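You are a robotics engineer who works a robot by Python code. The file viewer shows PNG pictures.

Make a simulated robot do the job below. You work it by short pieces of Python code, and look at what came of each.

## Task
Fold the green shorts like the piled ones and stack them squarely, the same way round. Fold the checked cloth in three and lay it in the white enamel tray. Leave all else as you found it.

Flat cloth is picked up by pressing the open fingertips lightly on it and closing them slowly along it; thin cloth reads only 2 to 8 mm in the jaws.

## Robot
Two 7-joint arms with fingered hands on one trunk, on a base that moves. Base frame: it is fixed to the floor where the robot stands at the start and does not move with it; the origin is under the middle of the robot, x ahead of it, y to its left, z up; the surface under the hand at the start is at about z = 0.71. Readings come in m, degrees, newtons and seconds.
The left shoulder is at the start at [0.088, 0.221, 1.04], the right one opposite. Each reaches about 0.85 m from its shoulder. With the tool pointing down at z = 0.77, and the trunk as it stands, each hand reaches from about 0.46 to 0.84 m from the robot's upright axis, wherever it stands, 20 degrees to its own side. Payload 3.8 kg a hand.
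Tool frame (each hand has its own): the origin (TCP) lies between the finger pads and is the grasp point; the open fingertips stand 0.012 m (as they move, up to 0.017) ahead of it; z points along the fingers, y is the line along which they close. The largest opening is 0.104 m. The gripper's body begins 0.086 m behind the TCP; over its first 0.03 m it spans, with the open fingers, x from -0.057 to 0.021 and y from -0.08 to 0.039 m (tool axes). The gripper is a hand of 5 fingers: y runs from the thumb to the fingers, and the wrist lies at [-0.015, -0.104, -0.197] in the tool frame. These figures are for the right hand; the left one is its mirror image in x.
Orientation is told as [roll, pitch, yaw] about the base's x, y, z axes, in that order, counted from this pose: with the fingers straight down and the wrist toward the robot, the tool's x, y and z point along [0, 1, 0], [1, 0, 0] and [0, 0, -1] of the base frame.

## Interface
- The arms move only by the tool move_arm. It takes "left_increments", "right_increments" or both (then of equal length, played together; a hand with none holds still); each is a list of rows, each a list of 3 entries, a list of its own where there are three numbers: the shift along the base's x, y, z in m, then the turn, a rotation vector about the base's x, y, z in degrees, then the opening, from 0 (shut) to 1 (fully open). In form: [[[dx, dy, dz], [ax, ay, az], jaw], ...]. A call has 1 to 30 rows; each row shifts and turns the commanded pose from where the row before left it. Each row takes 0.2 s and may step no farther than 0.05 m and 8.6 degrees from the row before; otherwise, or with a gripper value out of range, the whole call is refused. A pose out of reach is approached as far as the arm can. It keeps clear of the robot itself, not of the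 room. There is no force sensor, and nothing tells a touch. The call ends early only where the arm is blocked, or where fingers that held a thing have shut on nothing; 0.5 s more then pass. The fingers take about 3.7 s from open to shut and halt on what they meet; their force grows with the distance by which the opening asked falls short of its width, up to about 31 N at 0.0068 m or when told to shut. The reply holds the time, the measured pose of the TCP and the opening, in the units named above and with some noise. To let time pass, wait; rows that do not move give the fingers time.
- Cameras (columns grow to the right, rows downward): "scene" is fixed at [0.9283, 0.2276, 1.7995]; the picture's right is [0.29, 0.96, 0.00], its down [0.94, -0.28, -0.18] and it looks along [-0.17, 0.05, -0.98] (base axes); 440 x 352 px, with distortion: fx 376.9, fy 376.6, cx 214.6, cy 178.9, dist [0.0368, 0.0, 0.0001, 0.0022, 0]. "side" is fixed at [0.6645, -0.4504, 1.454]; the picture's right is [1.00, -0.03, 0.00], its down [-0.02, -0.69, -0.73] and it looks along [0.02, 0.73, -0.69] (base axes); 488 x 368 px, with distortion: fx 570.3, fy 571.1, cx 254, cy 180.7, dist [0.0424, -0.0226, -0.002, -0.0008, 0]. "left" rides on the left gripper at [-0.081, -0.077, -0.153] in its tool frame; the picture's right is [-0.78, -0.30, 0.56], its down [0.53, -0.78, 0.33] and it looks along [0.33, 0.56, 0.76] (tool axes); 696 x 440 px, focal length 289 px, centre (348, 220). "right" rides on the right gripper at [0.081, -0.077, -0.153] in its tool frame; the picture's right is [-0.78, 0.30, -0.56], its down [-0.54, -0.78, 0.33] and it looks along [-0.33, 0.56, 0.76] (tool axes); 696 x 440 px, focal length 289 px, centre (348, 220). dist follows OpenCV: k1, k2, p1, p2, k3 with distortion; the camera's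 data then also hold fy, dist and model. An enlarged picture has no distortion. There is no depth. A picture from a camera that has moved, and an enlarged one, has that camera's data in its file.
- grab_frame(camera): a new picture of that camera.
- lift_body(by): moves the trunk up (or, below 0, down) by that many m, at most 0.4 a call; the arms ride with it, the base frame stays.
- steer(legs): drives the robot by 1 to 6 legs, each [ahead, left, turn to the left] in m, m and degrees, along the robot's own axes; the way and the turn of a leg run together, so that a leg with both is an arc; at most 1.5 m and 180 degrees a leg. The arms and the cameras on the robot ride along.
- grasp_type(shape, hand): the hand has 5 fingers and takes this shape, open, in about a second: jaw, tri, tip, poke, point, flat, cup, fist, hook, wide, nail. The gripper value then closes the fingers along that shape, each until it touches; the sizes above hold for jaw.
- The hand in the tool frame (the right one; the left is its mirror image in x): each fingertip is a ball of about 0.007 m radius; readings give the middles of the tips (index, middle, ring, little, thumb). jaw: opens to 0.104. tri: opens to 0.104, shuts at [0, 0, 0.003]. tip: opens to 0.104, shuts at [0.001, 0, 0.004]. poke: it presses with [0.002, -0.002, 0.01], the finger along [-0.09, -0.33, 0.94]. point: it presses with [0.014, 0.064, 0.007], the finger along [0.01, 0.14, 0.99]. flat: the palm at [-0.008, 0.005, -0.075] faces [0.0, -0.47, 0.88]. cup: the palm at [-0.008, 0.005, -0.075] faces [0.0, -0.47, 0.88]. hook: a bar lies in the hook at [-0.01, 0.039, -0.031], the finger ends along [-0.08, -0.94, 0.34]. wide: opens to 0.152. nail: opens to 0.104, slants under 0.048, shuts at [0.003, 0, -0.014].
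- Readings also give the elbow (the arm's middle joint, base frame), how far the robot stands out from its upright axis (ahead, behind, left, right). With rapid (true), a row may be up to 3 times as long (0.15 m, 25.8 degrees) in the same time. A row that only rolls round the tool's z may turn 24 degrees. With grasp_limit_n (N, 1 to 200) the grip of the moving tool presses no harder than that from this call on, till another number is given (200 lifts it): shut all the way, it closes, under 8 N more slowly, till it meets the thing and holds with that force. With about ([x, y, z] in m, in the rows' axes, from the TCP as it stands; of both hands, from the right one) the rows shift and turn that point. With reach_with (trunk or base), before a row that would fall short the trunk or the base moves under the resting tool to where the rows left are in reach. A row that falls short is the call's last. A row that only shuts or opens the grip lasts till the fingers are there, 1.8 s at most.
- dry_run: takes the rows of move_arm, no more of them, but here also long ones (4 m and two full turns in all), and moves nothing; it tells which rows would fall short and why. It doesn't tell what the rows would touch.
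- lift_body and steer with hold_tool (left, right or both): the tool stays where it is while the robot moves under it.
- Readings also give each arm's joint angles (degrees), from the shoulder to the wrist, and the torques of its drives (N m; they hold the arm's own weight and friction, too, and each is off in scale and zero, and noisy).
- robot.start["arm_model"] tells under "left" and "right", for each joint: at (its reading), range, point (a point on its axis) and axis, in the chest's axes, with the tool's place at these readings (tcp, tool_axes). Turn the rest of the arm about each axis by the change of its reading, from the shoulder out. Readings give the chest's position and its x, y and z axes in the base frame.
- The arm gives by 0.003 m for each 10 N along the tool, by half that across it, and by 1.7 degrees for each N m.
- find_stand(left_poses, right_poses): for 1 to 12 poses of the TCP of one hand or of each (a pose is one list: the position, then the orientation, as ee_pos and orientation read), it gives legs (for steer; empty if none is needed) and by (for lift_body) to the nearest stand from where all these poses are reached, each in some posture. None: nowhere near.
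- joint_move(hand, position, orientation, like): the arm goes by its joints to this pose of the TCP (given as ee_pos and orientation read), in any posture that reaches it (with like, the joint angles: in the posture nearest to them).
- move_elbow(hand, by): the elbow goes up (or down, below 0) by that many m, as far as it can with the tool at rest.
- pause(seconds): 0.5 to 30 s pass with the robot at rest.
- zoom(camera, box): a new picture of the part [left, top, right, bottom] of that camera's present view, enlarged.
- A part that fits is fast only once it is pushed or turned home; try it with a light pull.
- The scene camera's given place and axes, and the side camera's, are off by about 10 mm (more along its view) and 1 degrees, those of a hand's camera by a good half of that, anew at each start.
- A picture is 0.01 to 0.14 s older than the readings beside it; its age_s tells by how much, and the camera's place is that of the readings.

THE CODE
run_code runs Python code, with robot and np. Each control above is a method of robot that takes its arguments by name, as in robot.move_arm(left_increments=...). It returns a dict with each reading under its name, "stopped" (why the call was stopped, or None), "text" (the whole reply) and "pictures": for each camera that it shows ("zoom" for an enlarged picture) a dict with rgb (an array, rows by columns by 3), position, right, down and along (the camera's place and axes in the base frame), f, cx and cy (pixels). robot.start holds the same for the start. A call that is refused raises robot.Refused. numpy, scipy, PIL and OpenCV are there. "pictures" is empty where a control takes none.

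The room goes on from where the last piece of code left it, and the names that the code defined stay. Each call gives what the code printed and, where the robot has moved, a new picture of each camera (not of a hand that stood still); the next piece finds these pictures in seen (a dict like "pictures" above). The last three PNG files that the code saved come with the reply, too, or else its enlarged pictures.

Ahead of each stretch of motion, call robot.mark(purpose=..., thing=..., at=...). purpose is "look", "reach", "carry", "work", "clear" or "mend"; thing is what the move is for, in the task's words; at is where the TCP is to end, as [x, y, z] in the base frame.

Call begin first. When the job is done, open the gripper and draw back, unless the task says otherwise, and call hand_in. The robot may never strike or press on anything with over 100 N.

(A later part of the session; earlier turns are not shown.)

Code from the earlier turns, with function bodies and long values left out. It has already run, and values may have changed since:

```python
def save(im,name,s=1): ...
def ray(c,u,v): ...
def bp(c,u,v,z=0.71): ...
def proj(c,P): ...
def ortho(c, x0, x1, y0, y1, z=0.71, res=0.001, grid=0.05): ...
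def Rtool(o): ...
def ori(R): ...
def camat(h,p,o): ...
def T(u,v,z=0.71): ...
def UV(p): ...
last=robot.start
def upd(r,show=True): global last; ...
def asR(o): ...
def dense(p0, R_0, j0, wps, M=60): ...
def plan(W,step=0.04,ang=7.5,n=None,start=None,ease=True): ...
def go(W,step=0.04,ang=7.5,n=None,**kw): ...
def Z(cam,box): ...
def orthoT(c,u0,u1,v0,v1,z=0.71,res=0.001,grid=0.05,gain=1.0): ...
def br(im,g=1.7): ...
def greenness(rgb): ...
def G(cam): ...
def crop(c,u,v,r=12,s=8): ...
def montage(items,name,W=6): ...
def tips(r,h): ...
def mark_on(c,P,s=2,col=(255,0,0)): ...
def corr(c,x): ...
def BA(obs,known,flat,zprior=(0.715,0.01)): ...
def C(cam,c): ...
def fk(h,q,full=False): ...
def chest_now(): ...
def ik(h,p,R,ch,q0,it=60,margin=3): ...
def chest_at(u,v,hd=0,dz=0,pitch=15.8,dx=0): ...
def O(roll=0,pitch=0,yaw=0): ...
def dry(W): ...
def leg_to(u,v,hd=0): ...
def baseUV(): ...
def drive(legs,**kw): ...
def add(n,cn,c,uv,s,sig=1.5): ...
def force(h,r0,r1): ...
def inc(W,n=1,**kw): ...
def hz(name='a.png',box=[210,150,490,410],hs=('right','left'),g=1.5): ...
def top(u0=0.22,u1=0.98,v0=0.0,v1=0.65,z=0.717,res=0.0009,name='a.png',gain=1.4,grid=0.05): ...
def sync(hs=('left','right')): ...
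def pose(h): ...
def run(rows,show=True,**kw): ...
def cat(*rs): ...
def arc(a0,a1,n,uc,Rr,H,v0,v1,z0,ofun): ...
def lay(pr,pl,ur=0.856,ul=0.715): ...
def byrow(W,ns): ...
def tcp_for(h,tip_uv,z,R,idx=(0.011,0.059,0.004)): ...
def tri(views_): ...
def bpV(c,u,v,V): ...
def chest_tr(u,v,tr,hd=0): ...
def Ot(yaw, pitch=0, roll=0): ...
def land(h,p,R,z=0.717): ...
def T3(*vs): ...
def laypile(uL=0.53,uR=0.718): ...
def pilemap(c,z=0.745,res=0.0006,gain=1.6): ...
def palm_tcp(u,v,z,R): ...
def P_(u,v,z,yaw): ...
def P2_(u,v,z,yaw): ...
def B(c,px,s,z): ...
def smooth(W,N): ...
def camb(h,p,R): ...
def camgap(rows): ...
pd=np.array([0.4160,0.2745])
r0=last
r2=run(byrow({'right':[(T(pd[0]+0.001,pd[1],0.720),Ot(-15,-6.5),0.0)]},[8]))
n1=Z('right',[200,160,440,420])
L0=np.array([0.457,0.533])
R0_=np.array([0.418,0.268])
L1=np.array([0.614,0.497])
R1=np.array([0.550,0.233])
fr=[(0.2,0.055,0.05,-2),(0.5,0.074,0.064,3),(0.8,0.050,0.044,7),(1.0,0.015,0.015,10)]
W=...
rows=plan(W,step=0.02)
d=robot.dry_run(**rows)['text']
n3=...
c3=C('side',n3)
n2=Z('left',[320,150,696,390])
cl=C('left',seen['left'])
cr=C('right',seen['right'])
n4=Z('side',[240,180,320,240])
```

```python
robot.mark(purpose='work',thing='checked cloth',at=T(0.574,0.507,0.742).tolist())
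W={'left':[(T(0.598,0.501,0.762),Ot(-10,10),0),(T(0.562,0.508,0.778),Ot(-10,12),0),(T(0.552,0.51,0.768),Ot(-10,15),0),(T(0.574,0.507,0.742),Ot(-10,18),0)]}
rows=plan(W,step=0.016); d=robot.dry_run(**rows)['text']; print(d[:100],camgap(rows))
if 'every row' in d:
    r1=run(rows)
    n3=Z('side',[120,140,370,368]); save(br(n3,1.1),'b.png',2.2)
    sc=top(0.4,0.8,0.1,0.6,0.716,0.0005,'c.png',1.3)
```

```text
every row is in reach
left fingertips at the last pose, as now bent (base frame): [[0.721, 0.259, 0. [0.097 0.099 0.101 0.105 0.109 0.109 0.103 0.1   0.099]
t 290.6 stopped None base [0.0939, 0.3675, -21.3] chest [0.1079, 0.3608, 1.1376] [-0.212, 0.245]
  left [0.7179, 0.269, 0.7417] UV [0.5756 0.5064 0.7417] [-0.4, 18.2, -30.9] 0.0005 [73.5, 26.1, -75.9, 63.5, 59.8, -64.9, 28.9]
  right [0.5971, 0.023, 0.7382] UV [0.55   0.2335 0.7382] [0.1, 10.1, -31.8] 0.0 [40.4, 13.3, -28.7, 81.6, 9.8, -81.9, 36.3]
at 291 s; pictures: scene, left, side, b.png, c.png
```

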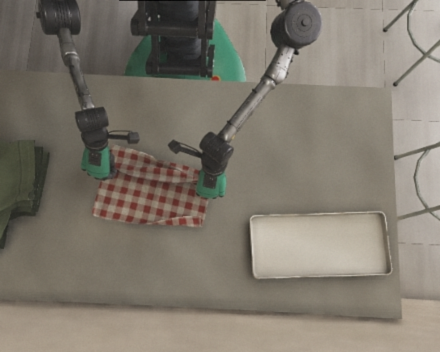

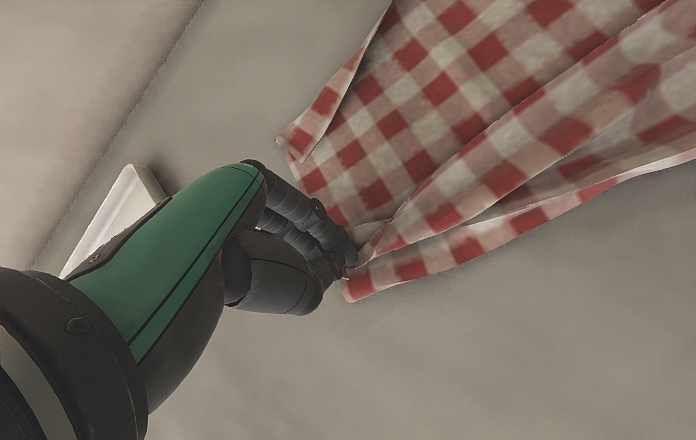

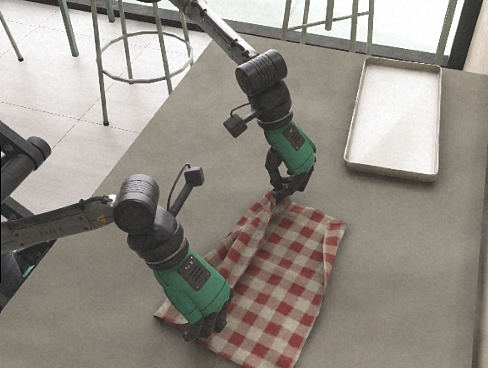

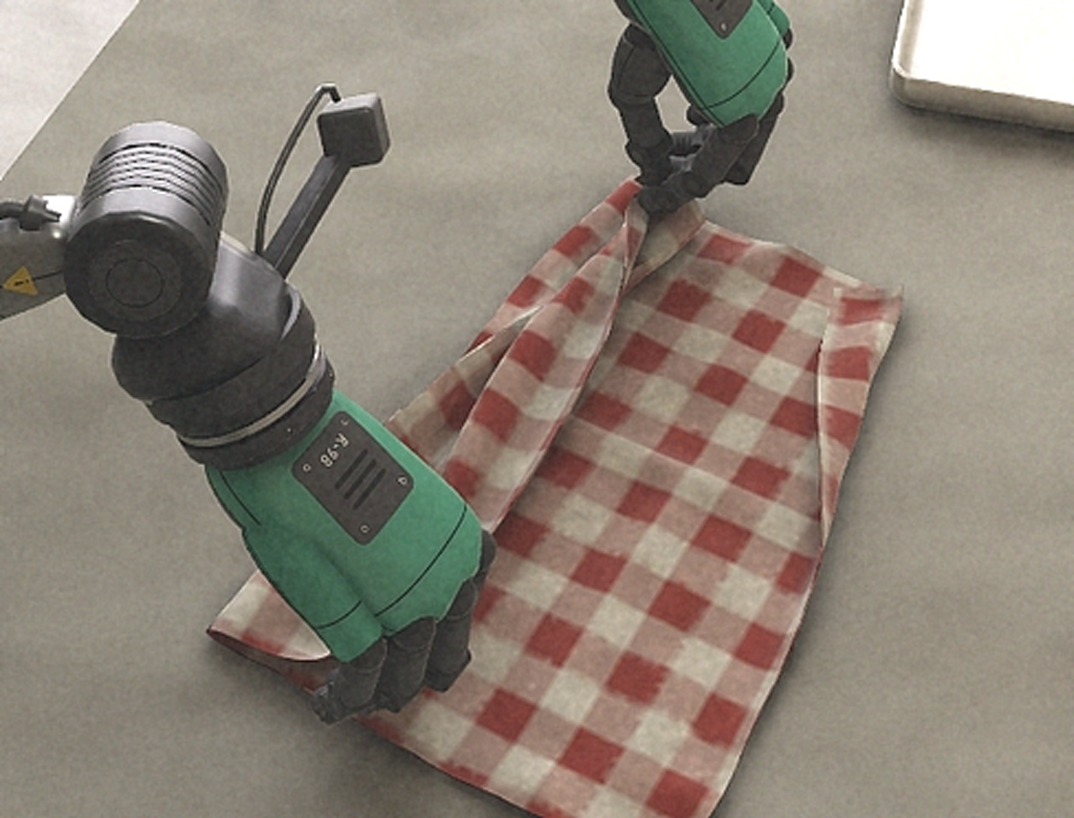

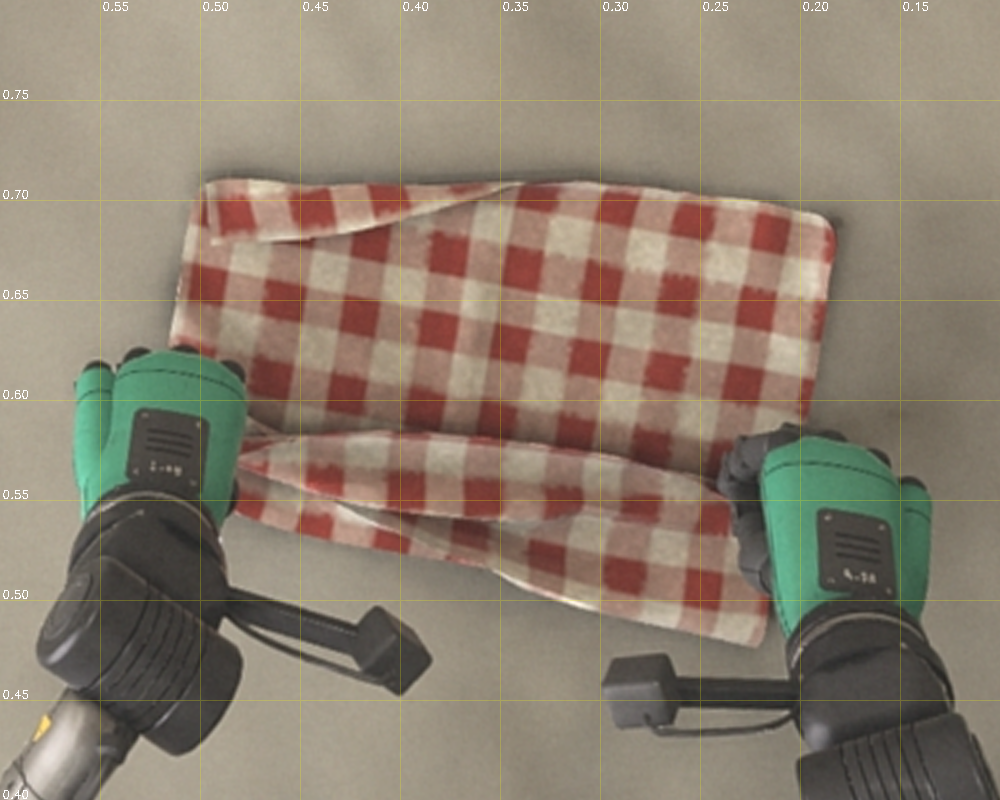

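```python
robot.mark(purpose='mend',thing='checked cloth',at=T(0.578,0.506,0.745).tolist())
W={'left':[(T(0.562,0.508,0.785),Ot(-10,15),0),(T(0.525,0.515,0.815),Ot(-9,10),0),(T(0.48,0.527,0.785),Ot(-8,6),0),(T(0.452,0.534,0.752),Ot(-8,5),0)],
   'right':[(T(0.525,0.241,0.77),Ot(-11,8),0),(T(0.485,0.251,0.79),Ot(-12,6),0),(T(0.45,0.261,0.778),Ot(-13,4),0),(T(0.425,0.267,0.758),Ot(-13,3),0)]}
rows=plan(W,step=0.022); d=robot.dry_run(**rows)['text']; print(d[:100],camgap(rows))
if 'every row' in d:
    r1=run(rows)
    n3=Z('side',[120,140,370,368]); save(br(n3,1.1),'b.png',2.2)
    sc=top(0.36,0.76,0.1,0.6,0.716,0.0005,'c.png',1.3)
```

```text
every row is in reach
left fingertips at the last pose, as now bent (base frame): [[0.617, 0.328, 0. [0.099 0.098 0.097 0.096 0.094 0.091 0.089 0.088 0.088 0.089]
t 293.4 stopped None base [0.0939, 0.3675, -21.3] chest [0.1079, 0.3607, 1.1376] [-0.212, 0.245]
  left [0.6132, 0.3375, 0.7517] UV [0.4534 0.5333 0.7517] [0.0, 4.9, -28.7] 0.0005 [62.6, 54.5, -78.0, 111.8, 36.7, -61.6, 58.4]
  right [0.4929, 0.0991, 0.7559] UV [0.4256 0.2677 0.7559] [0.0, 3.2, -33.7] 0.0 [21.0, 20.3, -35.0, 115.4, -2.2, -91.0, 50.3]
at 294 s; pictures: scene, right, left, side, b.png, c.png
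```

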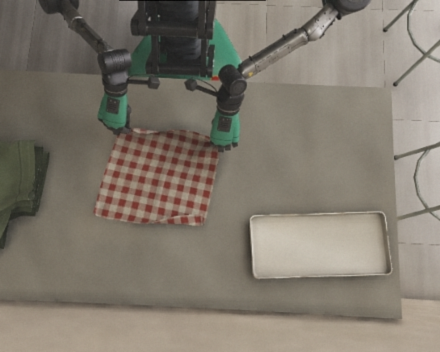

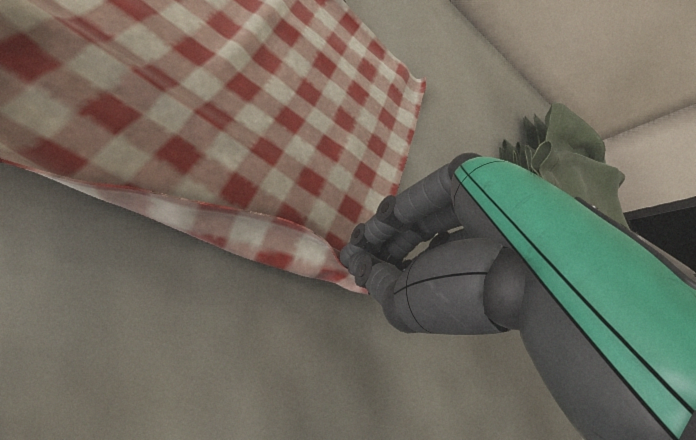

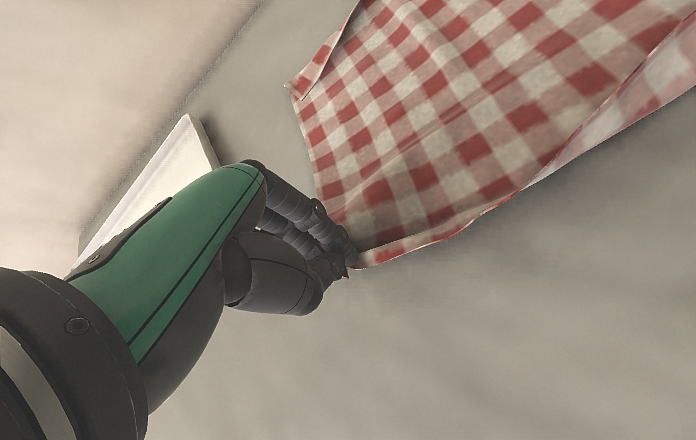

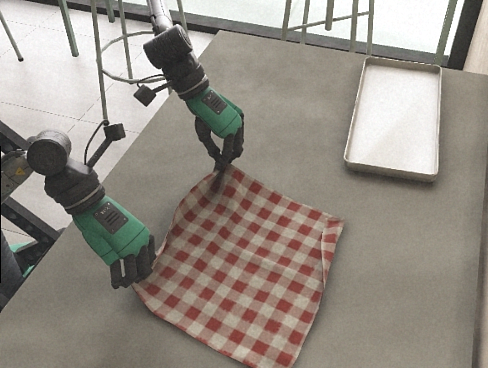

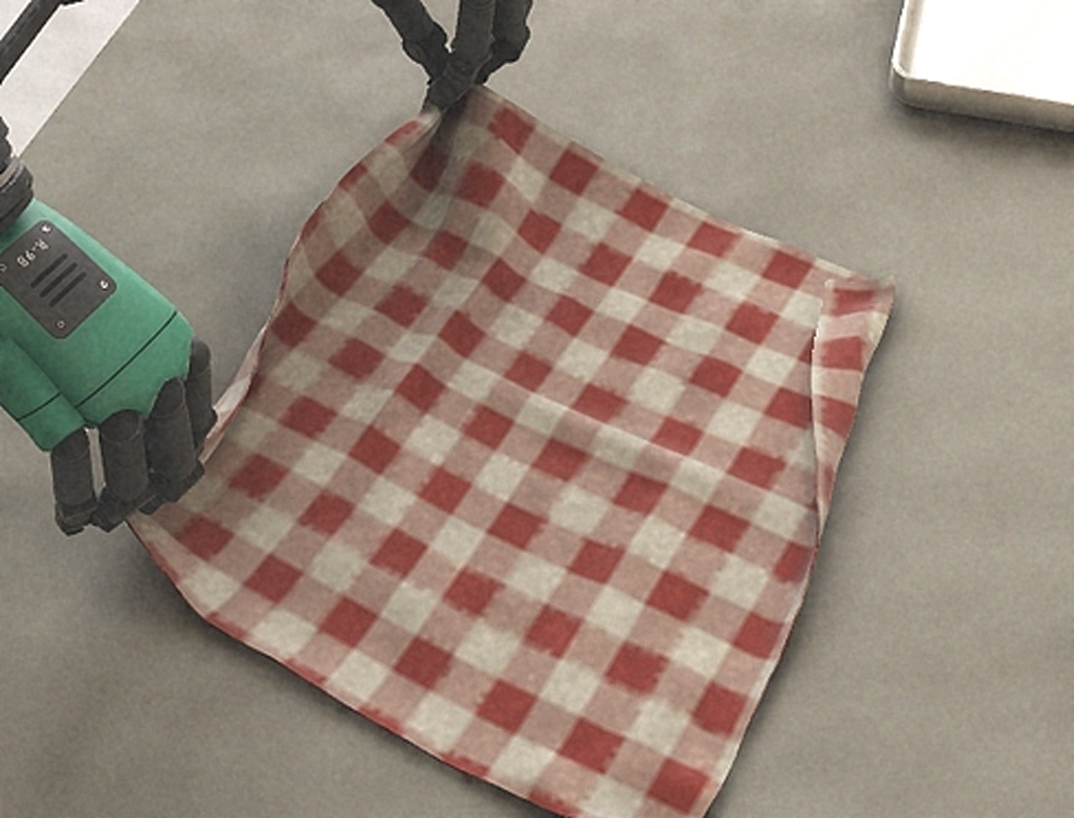

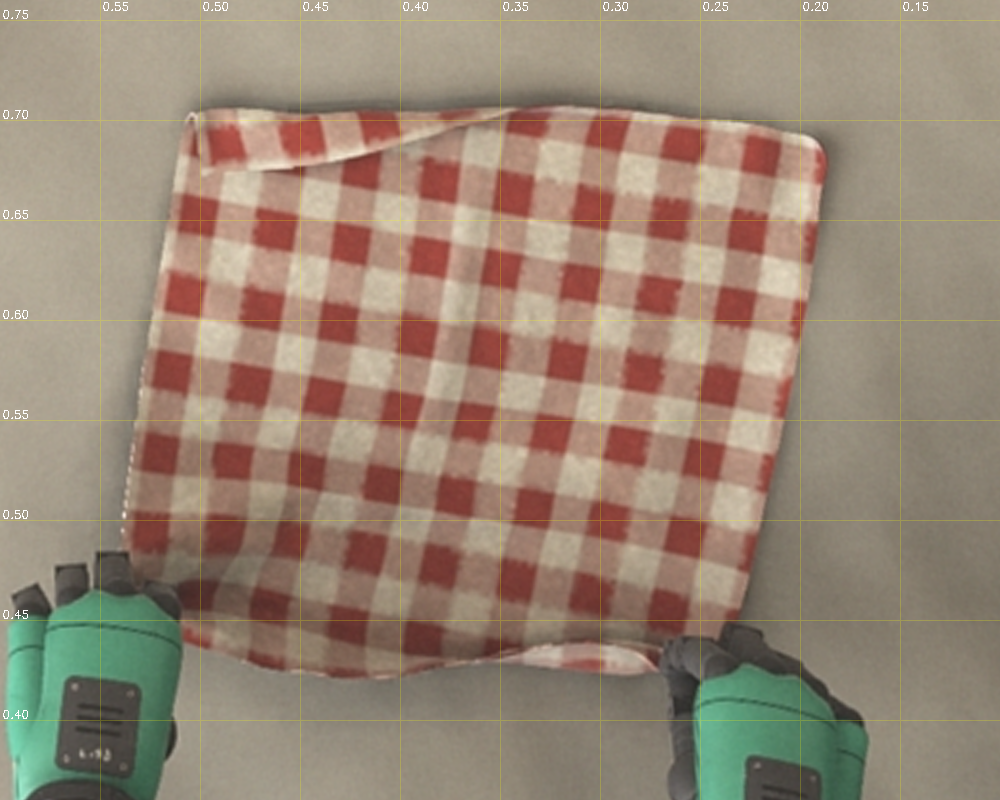

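```python
robot.mark(purpose='work',thing='checked cloth',at=T(0.562,0.511,0.745).tolist())
W={'left':[(T(0.475,0.528,0.768),Ot(-8,9),0),(T(0.508,0.522,0.774),Ot(-9,15),0),(T(0.54,0.516,0.762),Ot(-9,20),0),(T(0.562,0.511,0.745),Ot(-10,24),0)],
   'right':[(T(0.452,0.259,0.778),Ot(-13,5),0),(T(0.488,0.25,0.786),Ot(-12,9),0),(T(0.525,0.242,0.768),Ot(-12,13),0),(T(0.547,0.237,0.744),Ot(-11,16),0)]}
rows=plan(W,step=0.018); d=robot.dry_run(**rows)['text']; print(d[:100],camgap(rows))
if 'every row' in d:
    r1=run(rows)
    n3=Z('side',[120,140,370,368]); save(br(n3,1.1),'b.png',2.2)
    sc=top(0.4,0.8,0.1,0.6,0.716,0.0005,'c.png',1.3)
```

```text
every row is in reach
left fingertips at the last pose, as now bent (base frame): [[0.709, 0.268, 0. [0.089 0.09  0.091 0.093 0.095 0.096 0.097 0.098 0.098 0.098]
t 296.6 stopped None base [0.0938, 0.3675, -21.3] chest [0.1072, 0.3609, 1.1384] [-0.212, 0.245]
  left [0.7075, 0.2772, 0.7452] UV [0.563  0.5104 0.7452] [-0.1, 23.7, -30.8] 0.0 [74.5, 24.4, -75.8, 60.4, 63.0, -70.1, 26.3]
  right [0.5966, 0.0279, 0.7423] UV [0.5478 0.2379 0.7423] [0.0, 16.1, -31.9] 0.0 [44.0, 11.1, -27.7, 76.4, 12.8, -86.2, 34.1]
at 297 s; pictures: scene, right, left, side, b.png, c.png
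```

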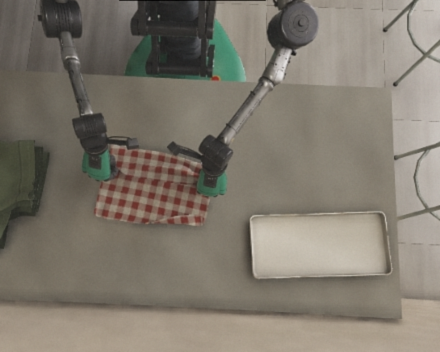

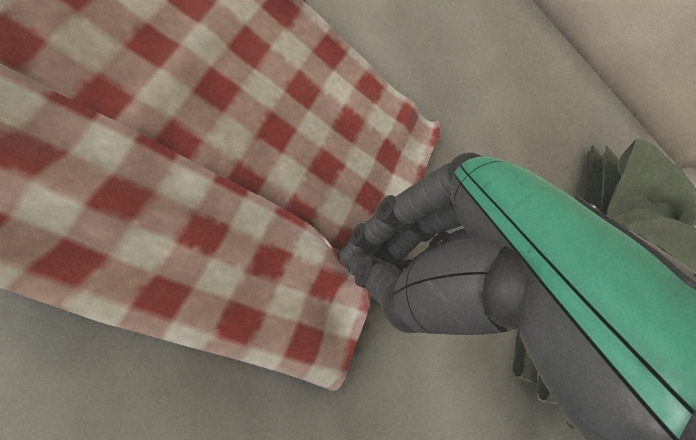

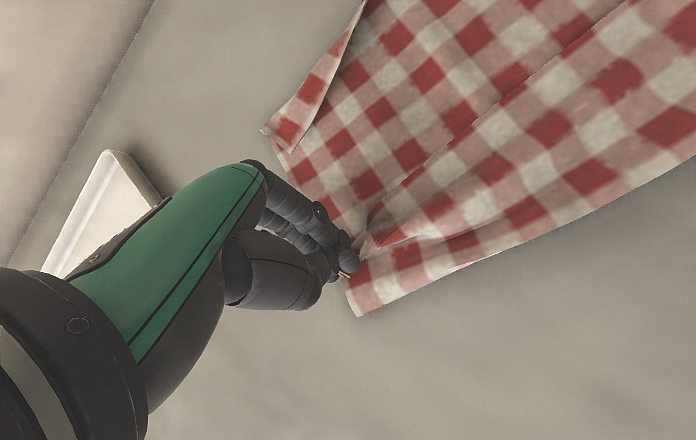

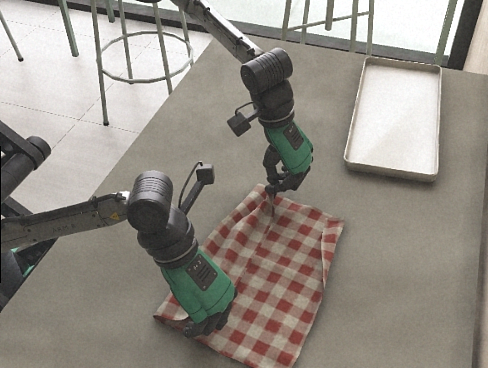

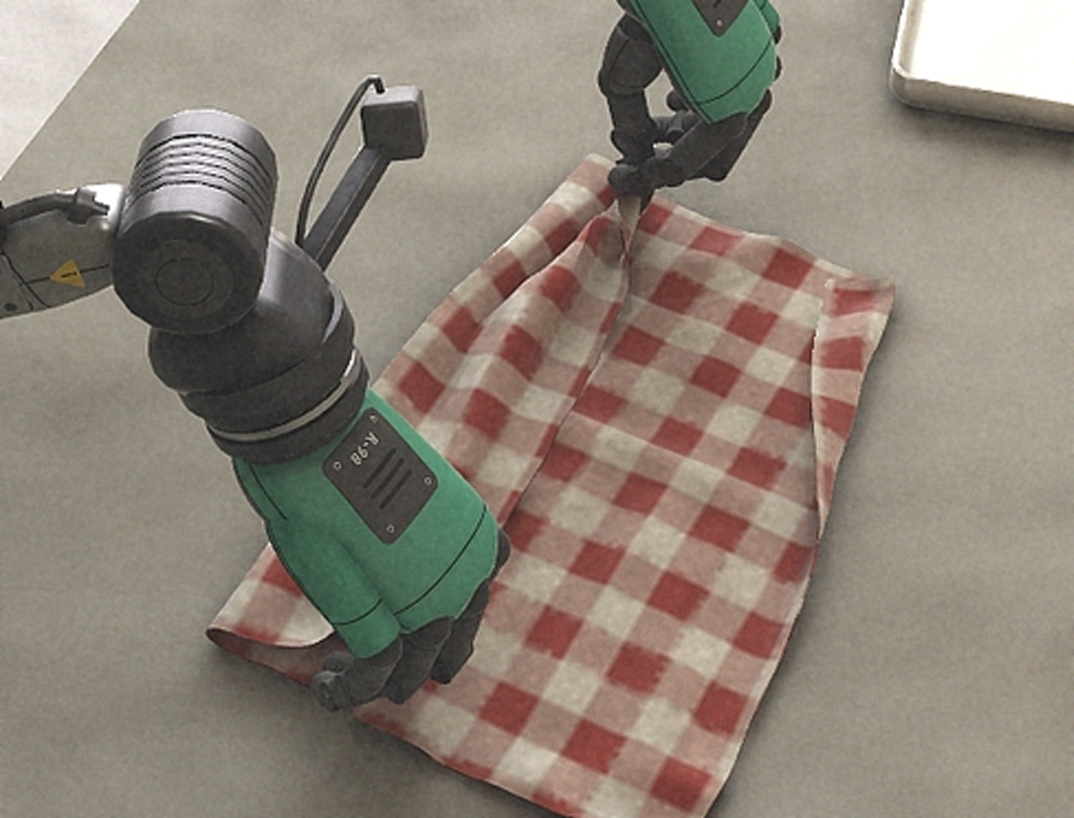

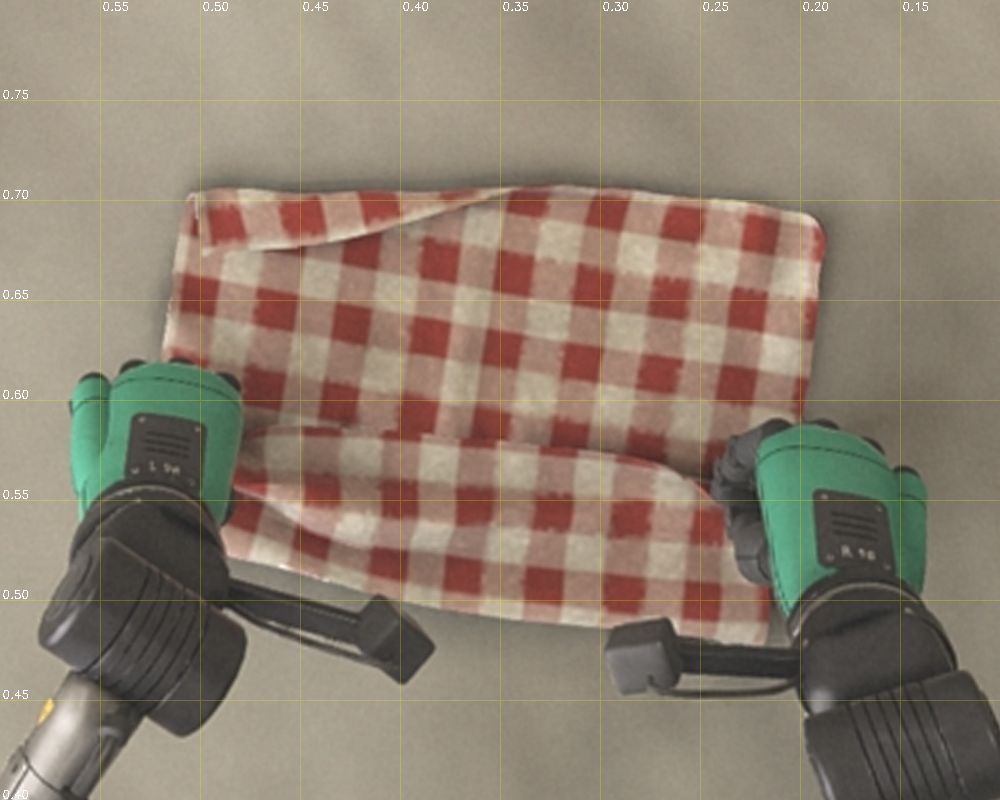

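```python
c3=C('side',n3); n2=Z('left',[310,160,520,340]); save(br(n2,1.2),'a.png',1.5)
cl=C('left',seen['left']); cr=C('right',seen['right'])
print('crease L',T3((c3,(590,154),2.2),(cl,(357,317),1)))
print('crease R',T3((c3,(206,632),2.2),(cr,(338,391),1)))
n4=Z('side',[235,170,315,230]); save(br(n4,1.2),'b.png',1.8)
print(np.round(last['left_fingertips'],4))
```

```text
crease L (array([0.5374, 0.5332, 0.7253]), [array([-1.5,  0.6]), array([-2.4, -0.6])])
crease R (array([0.4794, 0.219 , 0.7222]), [array([0. , 0.1]), array([0. , 0.1])])
[[-0.007   0.004   0.0028]
 [ 0.0105  0.0058  0.0034]
 [ 0.0282  0.0018 -0.0006]
 [ 0.0429  0.0044 -0.0119]
 [ 0.0006  0.0091 -0.0033]]
at 297 s; pictures: a.png, b.png
```

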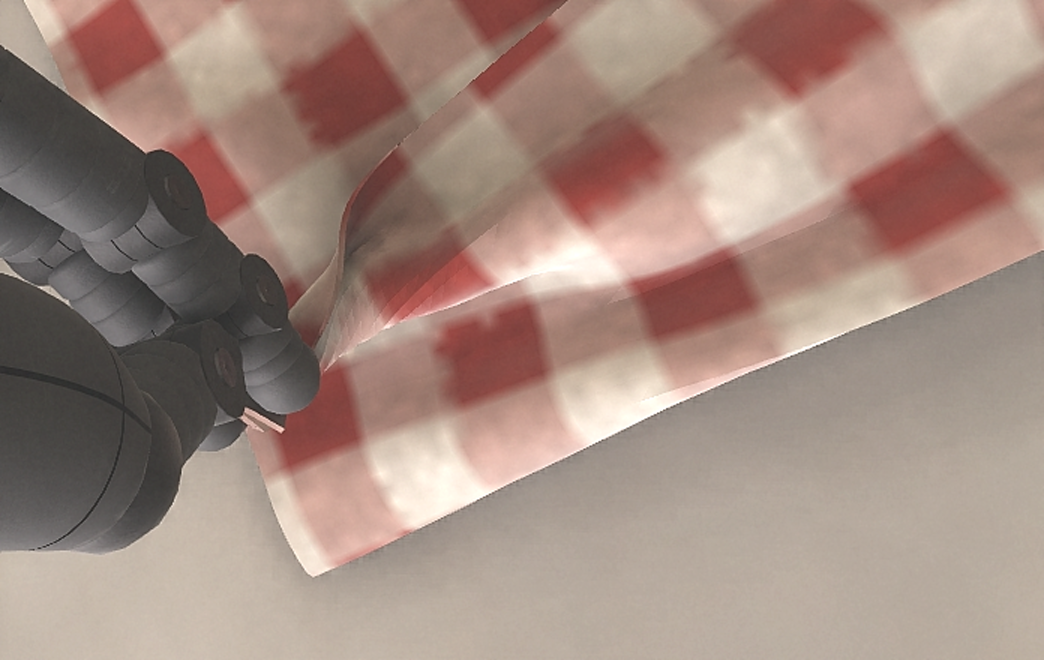

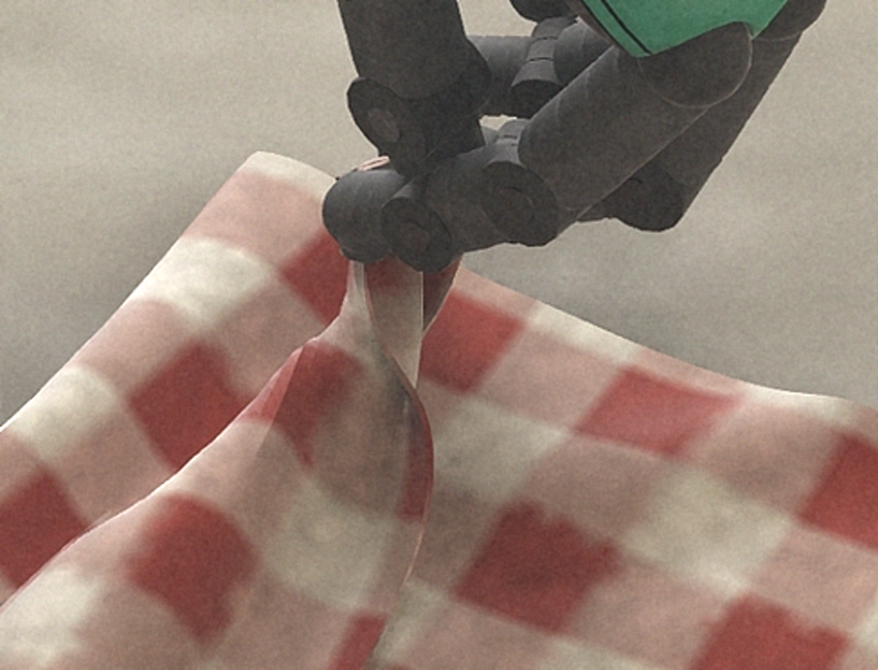

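```python
robot.mark(purpose='clear',thing='checked cloth',at=T(0.625,0.497,0.785).tolist())
W={'left':[(T(0.578,0.508,0.745),Ot(-10,22),0.0),(T(0.605,0.503,0.75),Ot(-10,14),0.28),(T(0.625,0.497,0.785),Ot(-8,4),0.36)],
   'right':[(T(0.548,0.237,0.743),Ot(-11,16),0.0),(T(0.566,0.233,0.747),Ot(-11,10),0.28),(T(0.595,0.222,0.785),Ot(-9,2),0.36)]}
rows=byrow(W,[2,5,3]); d=robot.dry_run(**rows)['text']; print(d[:100],camgap(rows))
if 'every row' in d:
    r1=run(rows)
    n3=Z('side',[120,140,370,368]); save(br(n3,1.1),'b.png',2.2)
    sc=top(0.4,0.8,0.1,0.6,0.716,0.0005,'c.png',1.3)
```

```text
every row is in reach
left fingertips at the last pose, as now bent (base frame): [[0.76, 0.234, 0.7 [0.098 0.098 0.098 0.098 0.098 0.098 0.098 0.099 0.1   0.101]
t 299.7 stopped None base [0.0938, 0.3675, -21.3] chest [0.1072, 0.3607, 1.1384] [-0.212, 0.245]
  left [0.7615, 0.2414, 0.7856] UV [0.6261 0.4961 0.7856] [-0.3, 4.1, -28.8] 0.0367 [75.8, 27.4, -76.1, 67.0, 51.2, -56.6, 36.8]
  right [0.6362, -0.0039, 0.7834] UV [0.5961 0.2223 0.7834] [0.0, 2.2, -29.8] 0.0355 [45.6, 14.4, -29.2, 80.0, 9.4, -77.3, 34.3]
at 300 s; pictures: scene, right, left, side, b.png, c.png
```

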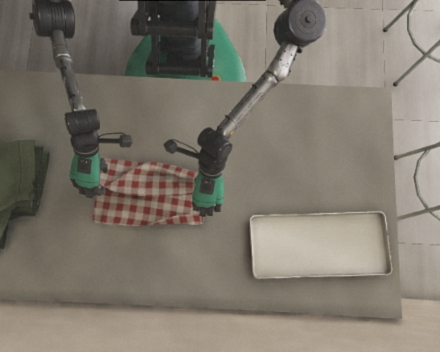

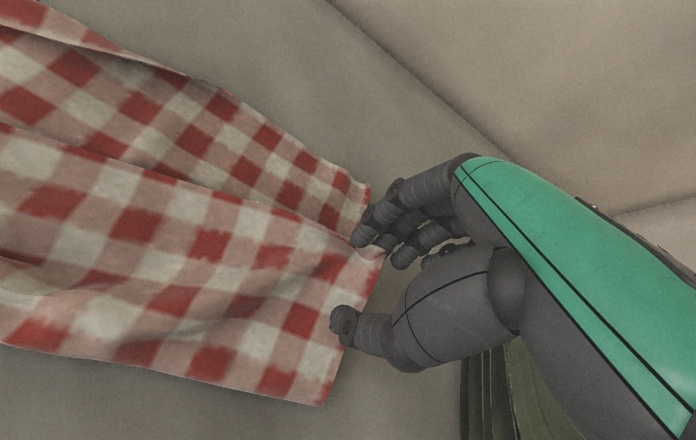

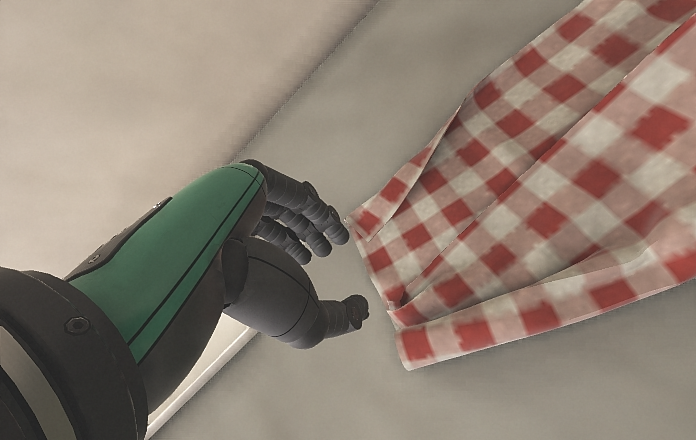

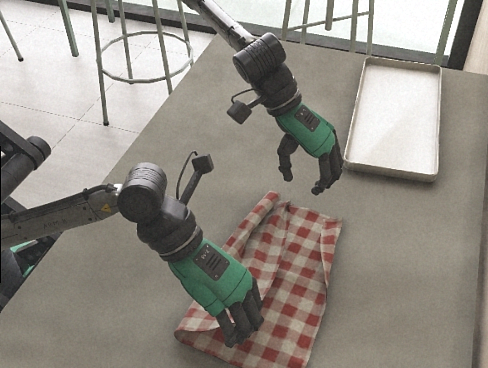

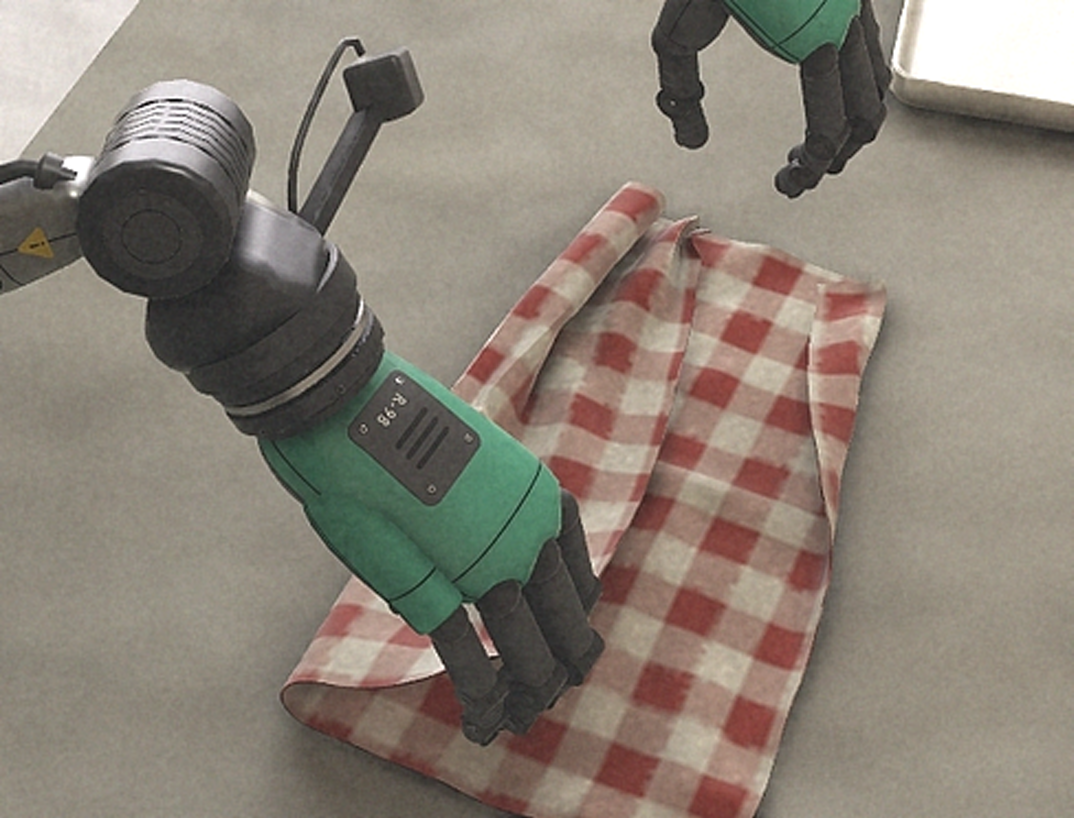

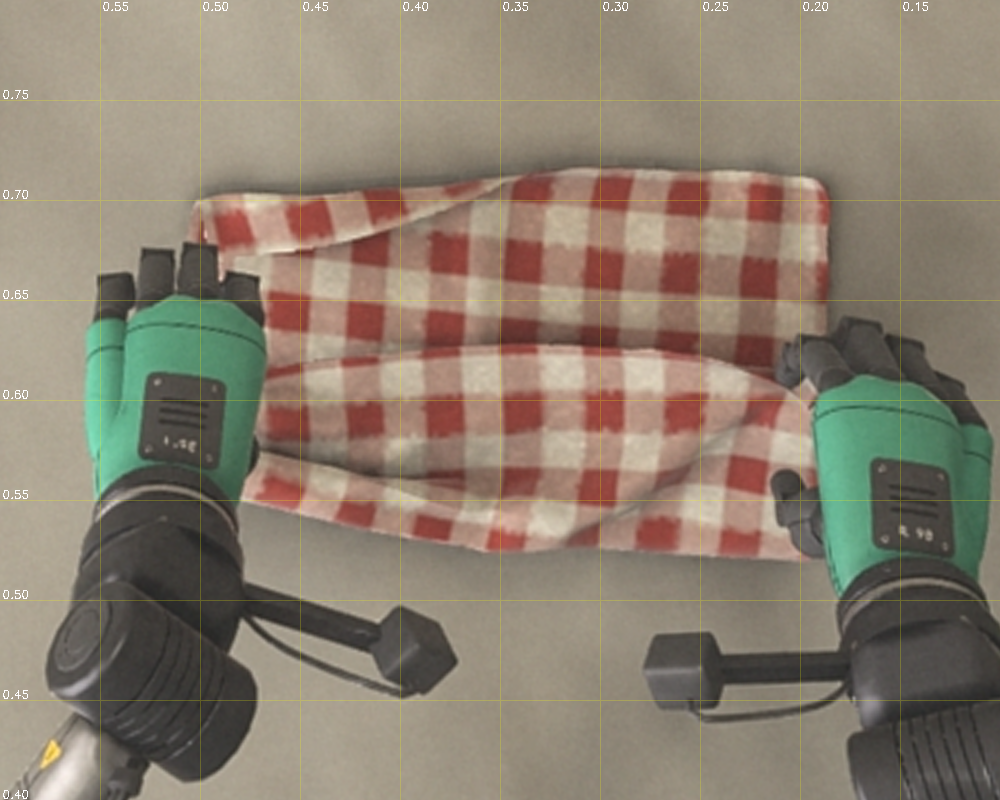

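```python
n1=Z('right',[300,170,450,310]); save(br(n1,1.4),'a.png',1.6)
n4=Z('side',[190,290,290,368]); save(br(n4,1.3),'b.png',2)
n2=Z('left',[330,180,560,390]); save(br(n2,1.2),'c.png',1.6)
print(np.round(last['right_fingertips'],4))
```

```text
[[ 0.006   0.026   0.0038]
 [-0.011   0.0265  0.0042]
 [-0.0267  0.0258  0.0014]
 [-0.0413  0.0286 -0.012 ]
 [-0.0003 -0.0257  0.0028]]
at 300 s; pictures: a.png, b.png, c.png
```

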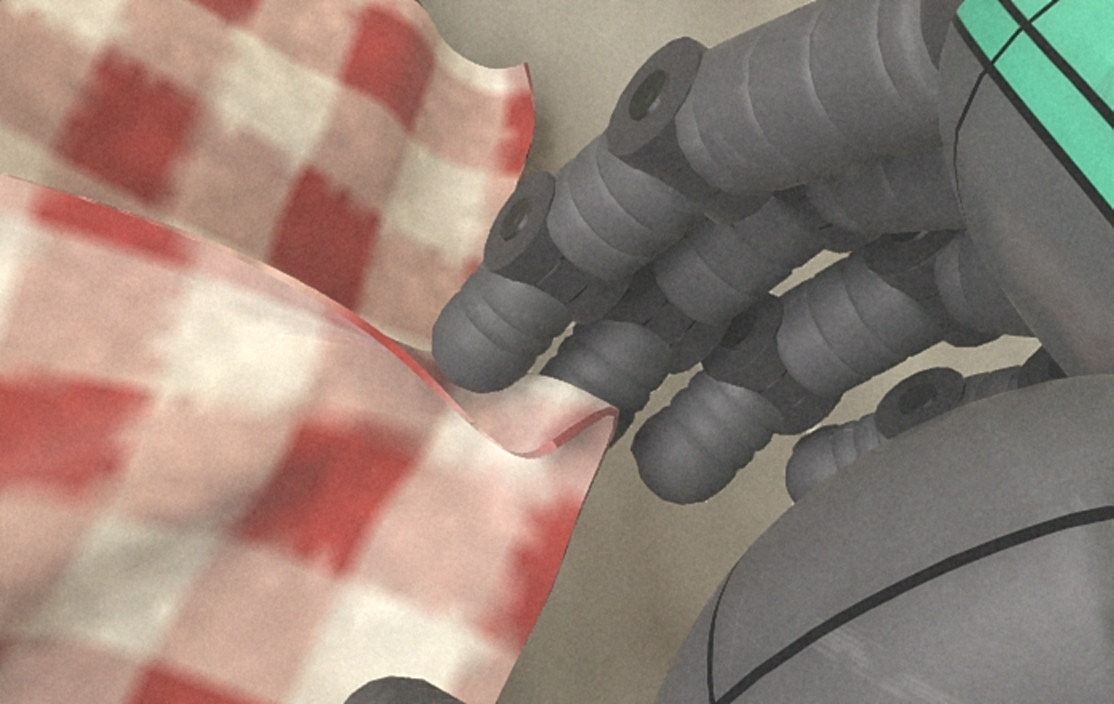

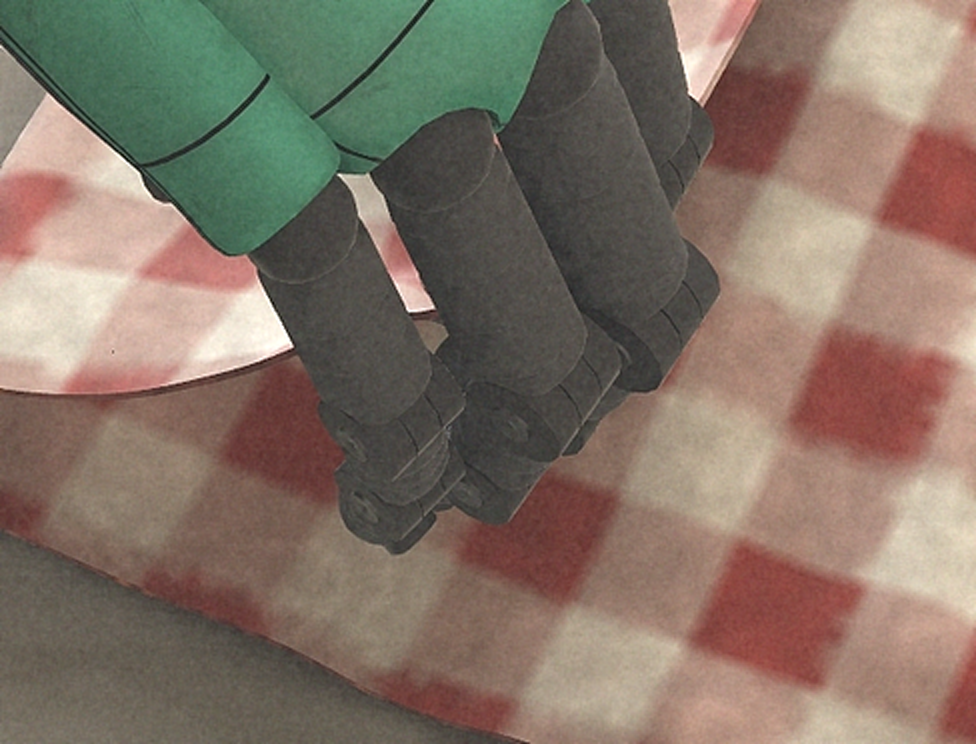

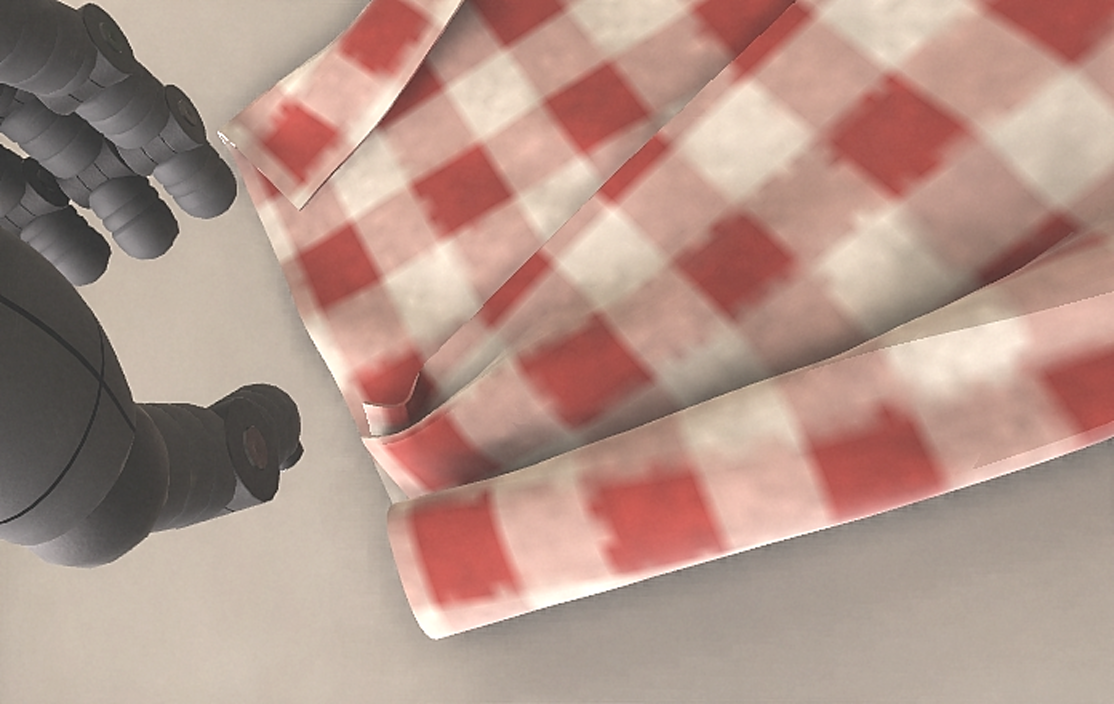

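```python
c2=C('left',n2); n4=Z('side',[230,180,320,260]); c4=C('side',n4); save(br(n4,1.2),'b.png',2)
print('edge',[B(c2,p,1.6,0.716) for p in[(420,375),(550,255),(665,135),(795,5)]])
print('F',[B(c2,(364,404),1.6,z) for z in(0.715,0.725)])
print('roll front',[B(c2,p,1.6,0.733) for p in[(390,508),(600,440),(840,360)]])
print('roll back',[B(c2,p,1.6,0.725) for p in[(436,638),(700,560),(1000,470)]])
print('M',[B(c2,p,1.6,0.716) for p in[(300,209),(220,134),(385,115),(460,5)]])
print(np.round([UV(p) for p in tips(last,'right')],4))
```

```text
edge [array([0.6122, 0.4874, 0.716 ]), array([0.6168, 0.4451, 0.716 ]), array([0.6231, 0.408 , 0.716 ]), array([0.6289, 0.3692, 0.716 ])]
F [array([0.6149, 0.5039, 0.715 ]), array([0.612 , 0.5004, 0.725 ])]
roll front [array([0.5879, 0.5047, 0.733 ]), array([0.5758, 0.4583, 0.733 ]), array([0.5645, 0.4139, 0.733 ])]
roll back [array([0.5626, 0.5133, 0.725 ]), array([0.5495, 0.4576, 0.725 ]), array([0.5378, 0.4064, 0.725 ])]
M [array([0.668 , 0.4908, 0.716 ]), array([0.7044, 0.4995, 0.716 ]), array([0.6736, 0.4566, 0.716 ]), array([0.6847, 0.4231, 0.716 ])]
[[0.6226 0.2242 0.7786]
 [0.6204 0.2073 0.7782]
 [0.6174 0.1919 0.781 ]
 [0.6183 0.1769 0.7943]
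 [0.5706 0.226  0.7816]]
at 300 s; pictures: b.png
```

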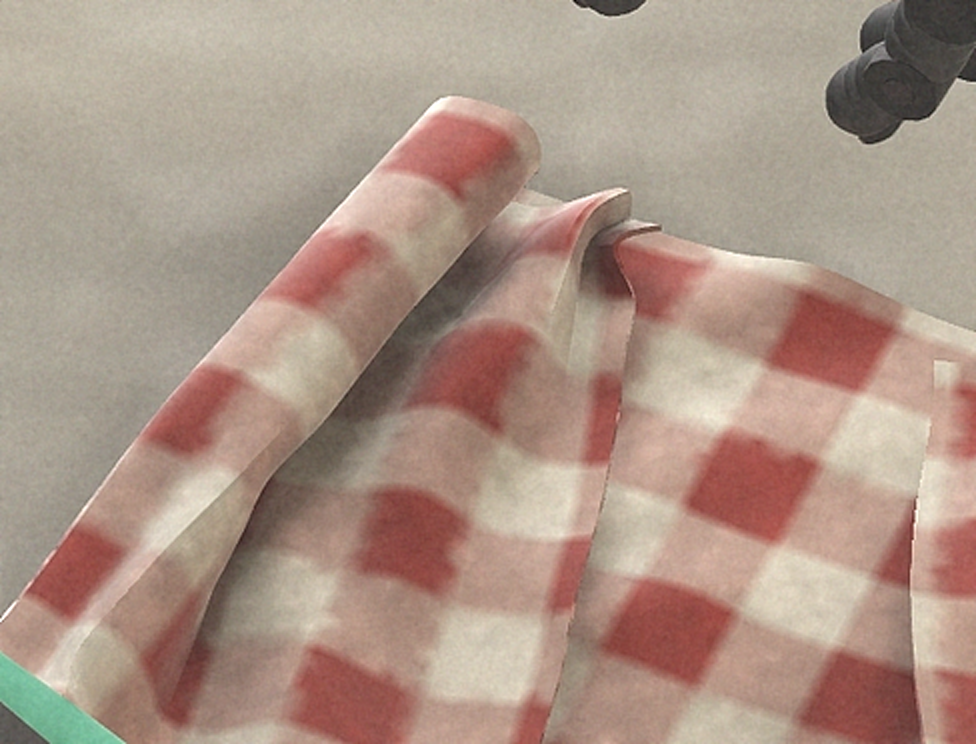

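```python
robot.mark(purpose='mend',thing='checked cloth',at=T(0.596,0.474,0.722).tolist())
r0=last
W={'left':[(T(0.622,0.485,0.772),Ot(-8,6),0.2),(T(0.614,0.476,0.748),Ot(-8,8),0.08),(T(0.607,0.474,0.730),Ot(-8,8),0.08),(T(0.596,0.474,0.722),Ot(-8,8),0.08)],
   'right':[(T(0.565,0.226,0.788),Ot(-8,0),0.36),(T(0.541,0.228,0.774),Ot(-7,-2),0.36),(T(0.542,0.228,0.746),Ot(-6,-4),0.36),(T(0.553,0.224,0.728),Ot(-5,-5),0.36)]}
rows=byrow(W,[3,3,3,2]); d=robot.dry_run(**rows)['text']; print(d[:100],camgap(rows))
if 'every row' in d:
    r1=run(rows)
    for h in('left','right'): print(h,force(h,r0,r1)[0].round(1),np.round([UV(p) for p in tips(r1,h)],4))
    n3=Z('side',[120,140,370,368]); save(br(n3,1.1),'b.png',2.2)
    sc=top(0.4,0.8,0.1,0.6,0.716,0.0005,'c.png',1.3)
```

```text
every row is in reach
left fingertips at the last pose, as now bent (base frame): [[0.745, 0.213, 0. [0.098 0.097 0.099 0.101 0.105 0.109 0.108 0.108 0.107 0.103 0.1  ]
t 302.7 stopped None base [0.0938, 0.3675, -21.3] chest [0.1067, 0.361, 1.1382] [-0.212, 0.245]
  left [0.7259, 0.2299, 0.7226] UV [0.597  0.4727 0.7226] [-0.1, 7.7, -28.8] 0.01 [71.7, 23.7, -79.6, 64.2, 49.0, -54.6, 40.5]
  right [0.5973, 0.0141, 0.7284] UV [0.5534 0.2253 0.7284] [0.0, -4.9, -25.8] 0.0362 [31.4, 19.6, -31.1, 90.8, 3.4, -66.0, 37.9]
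left [-0.1  0.5  1.4] [[0.6063 0.4658 0.7166]
 [0.6078 0.4821 0.7164]
 [0.6132 0.499  0.7208]
 [0.6187 0.5124 0.7326]
 [0.585  0.4747 0.7204]]
right [-1.7  1.   7.1] [[0.58   0.229  0.7268]
 [0.5791 0.212  0.7265]
 [0.5768 0.1964 0.7292]
 [0.5771 0.1817 0.7428]
 [0.5258 0.228  0.723 ]]
at 303 s; pictures: scene, right, left, side, b.png, c.png
```

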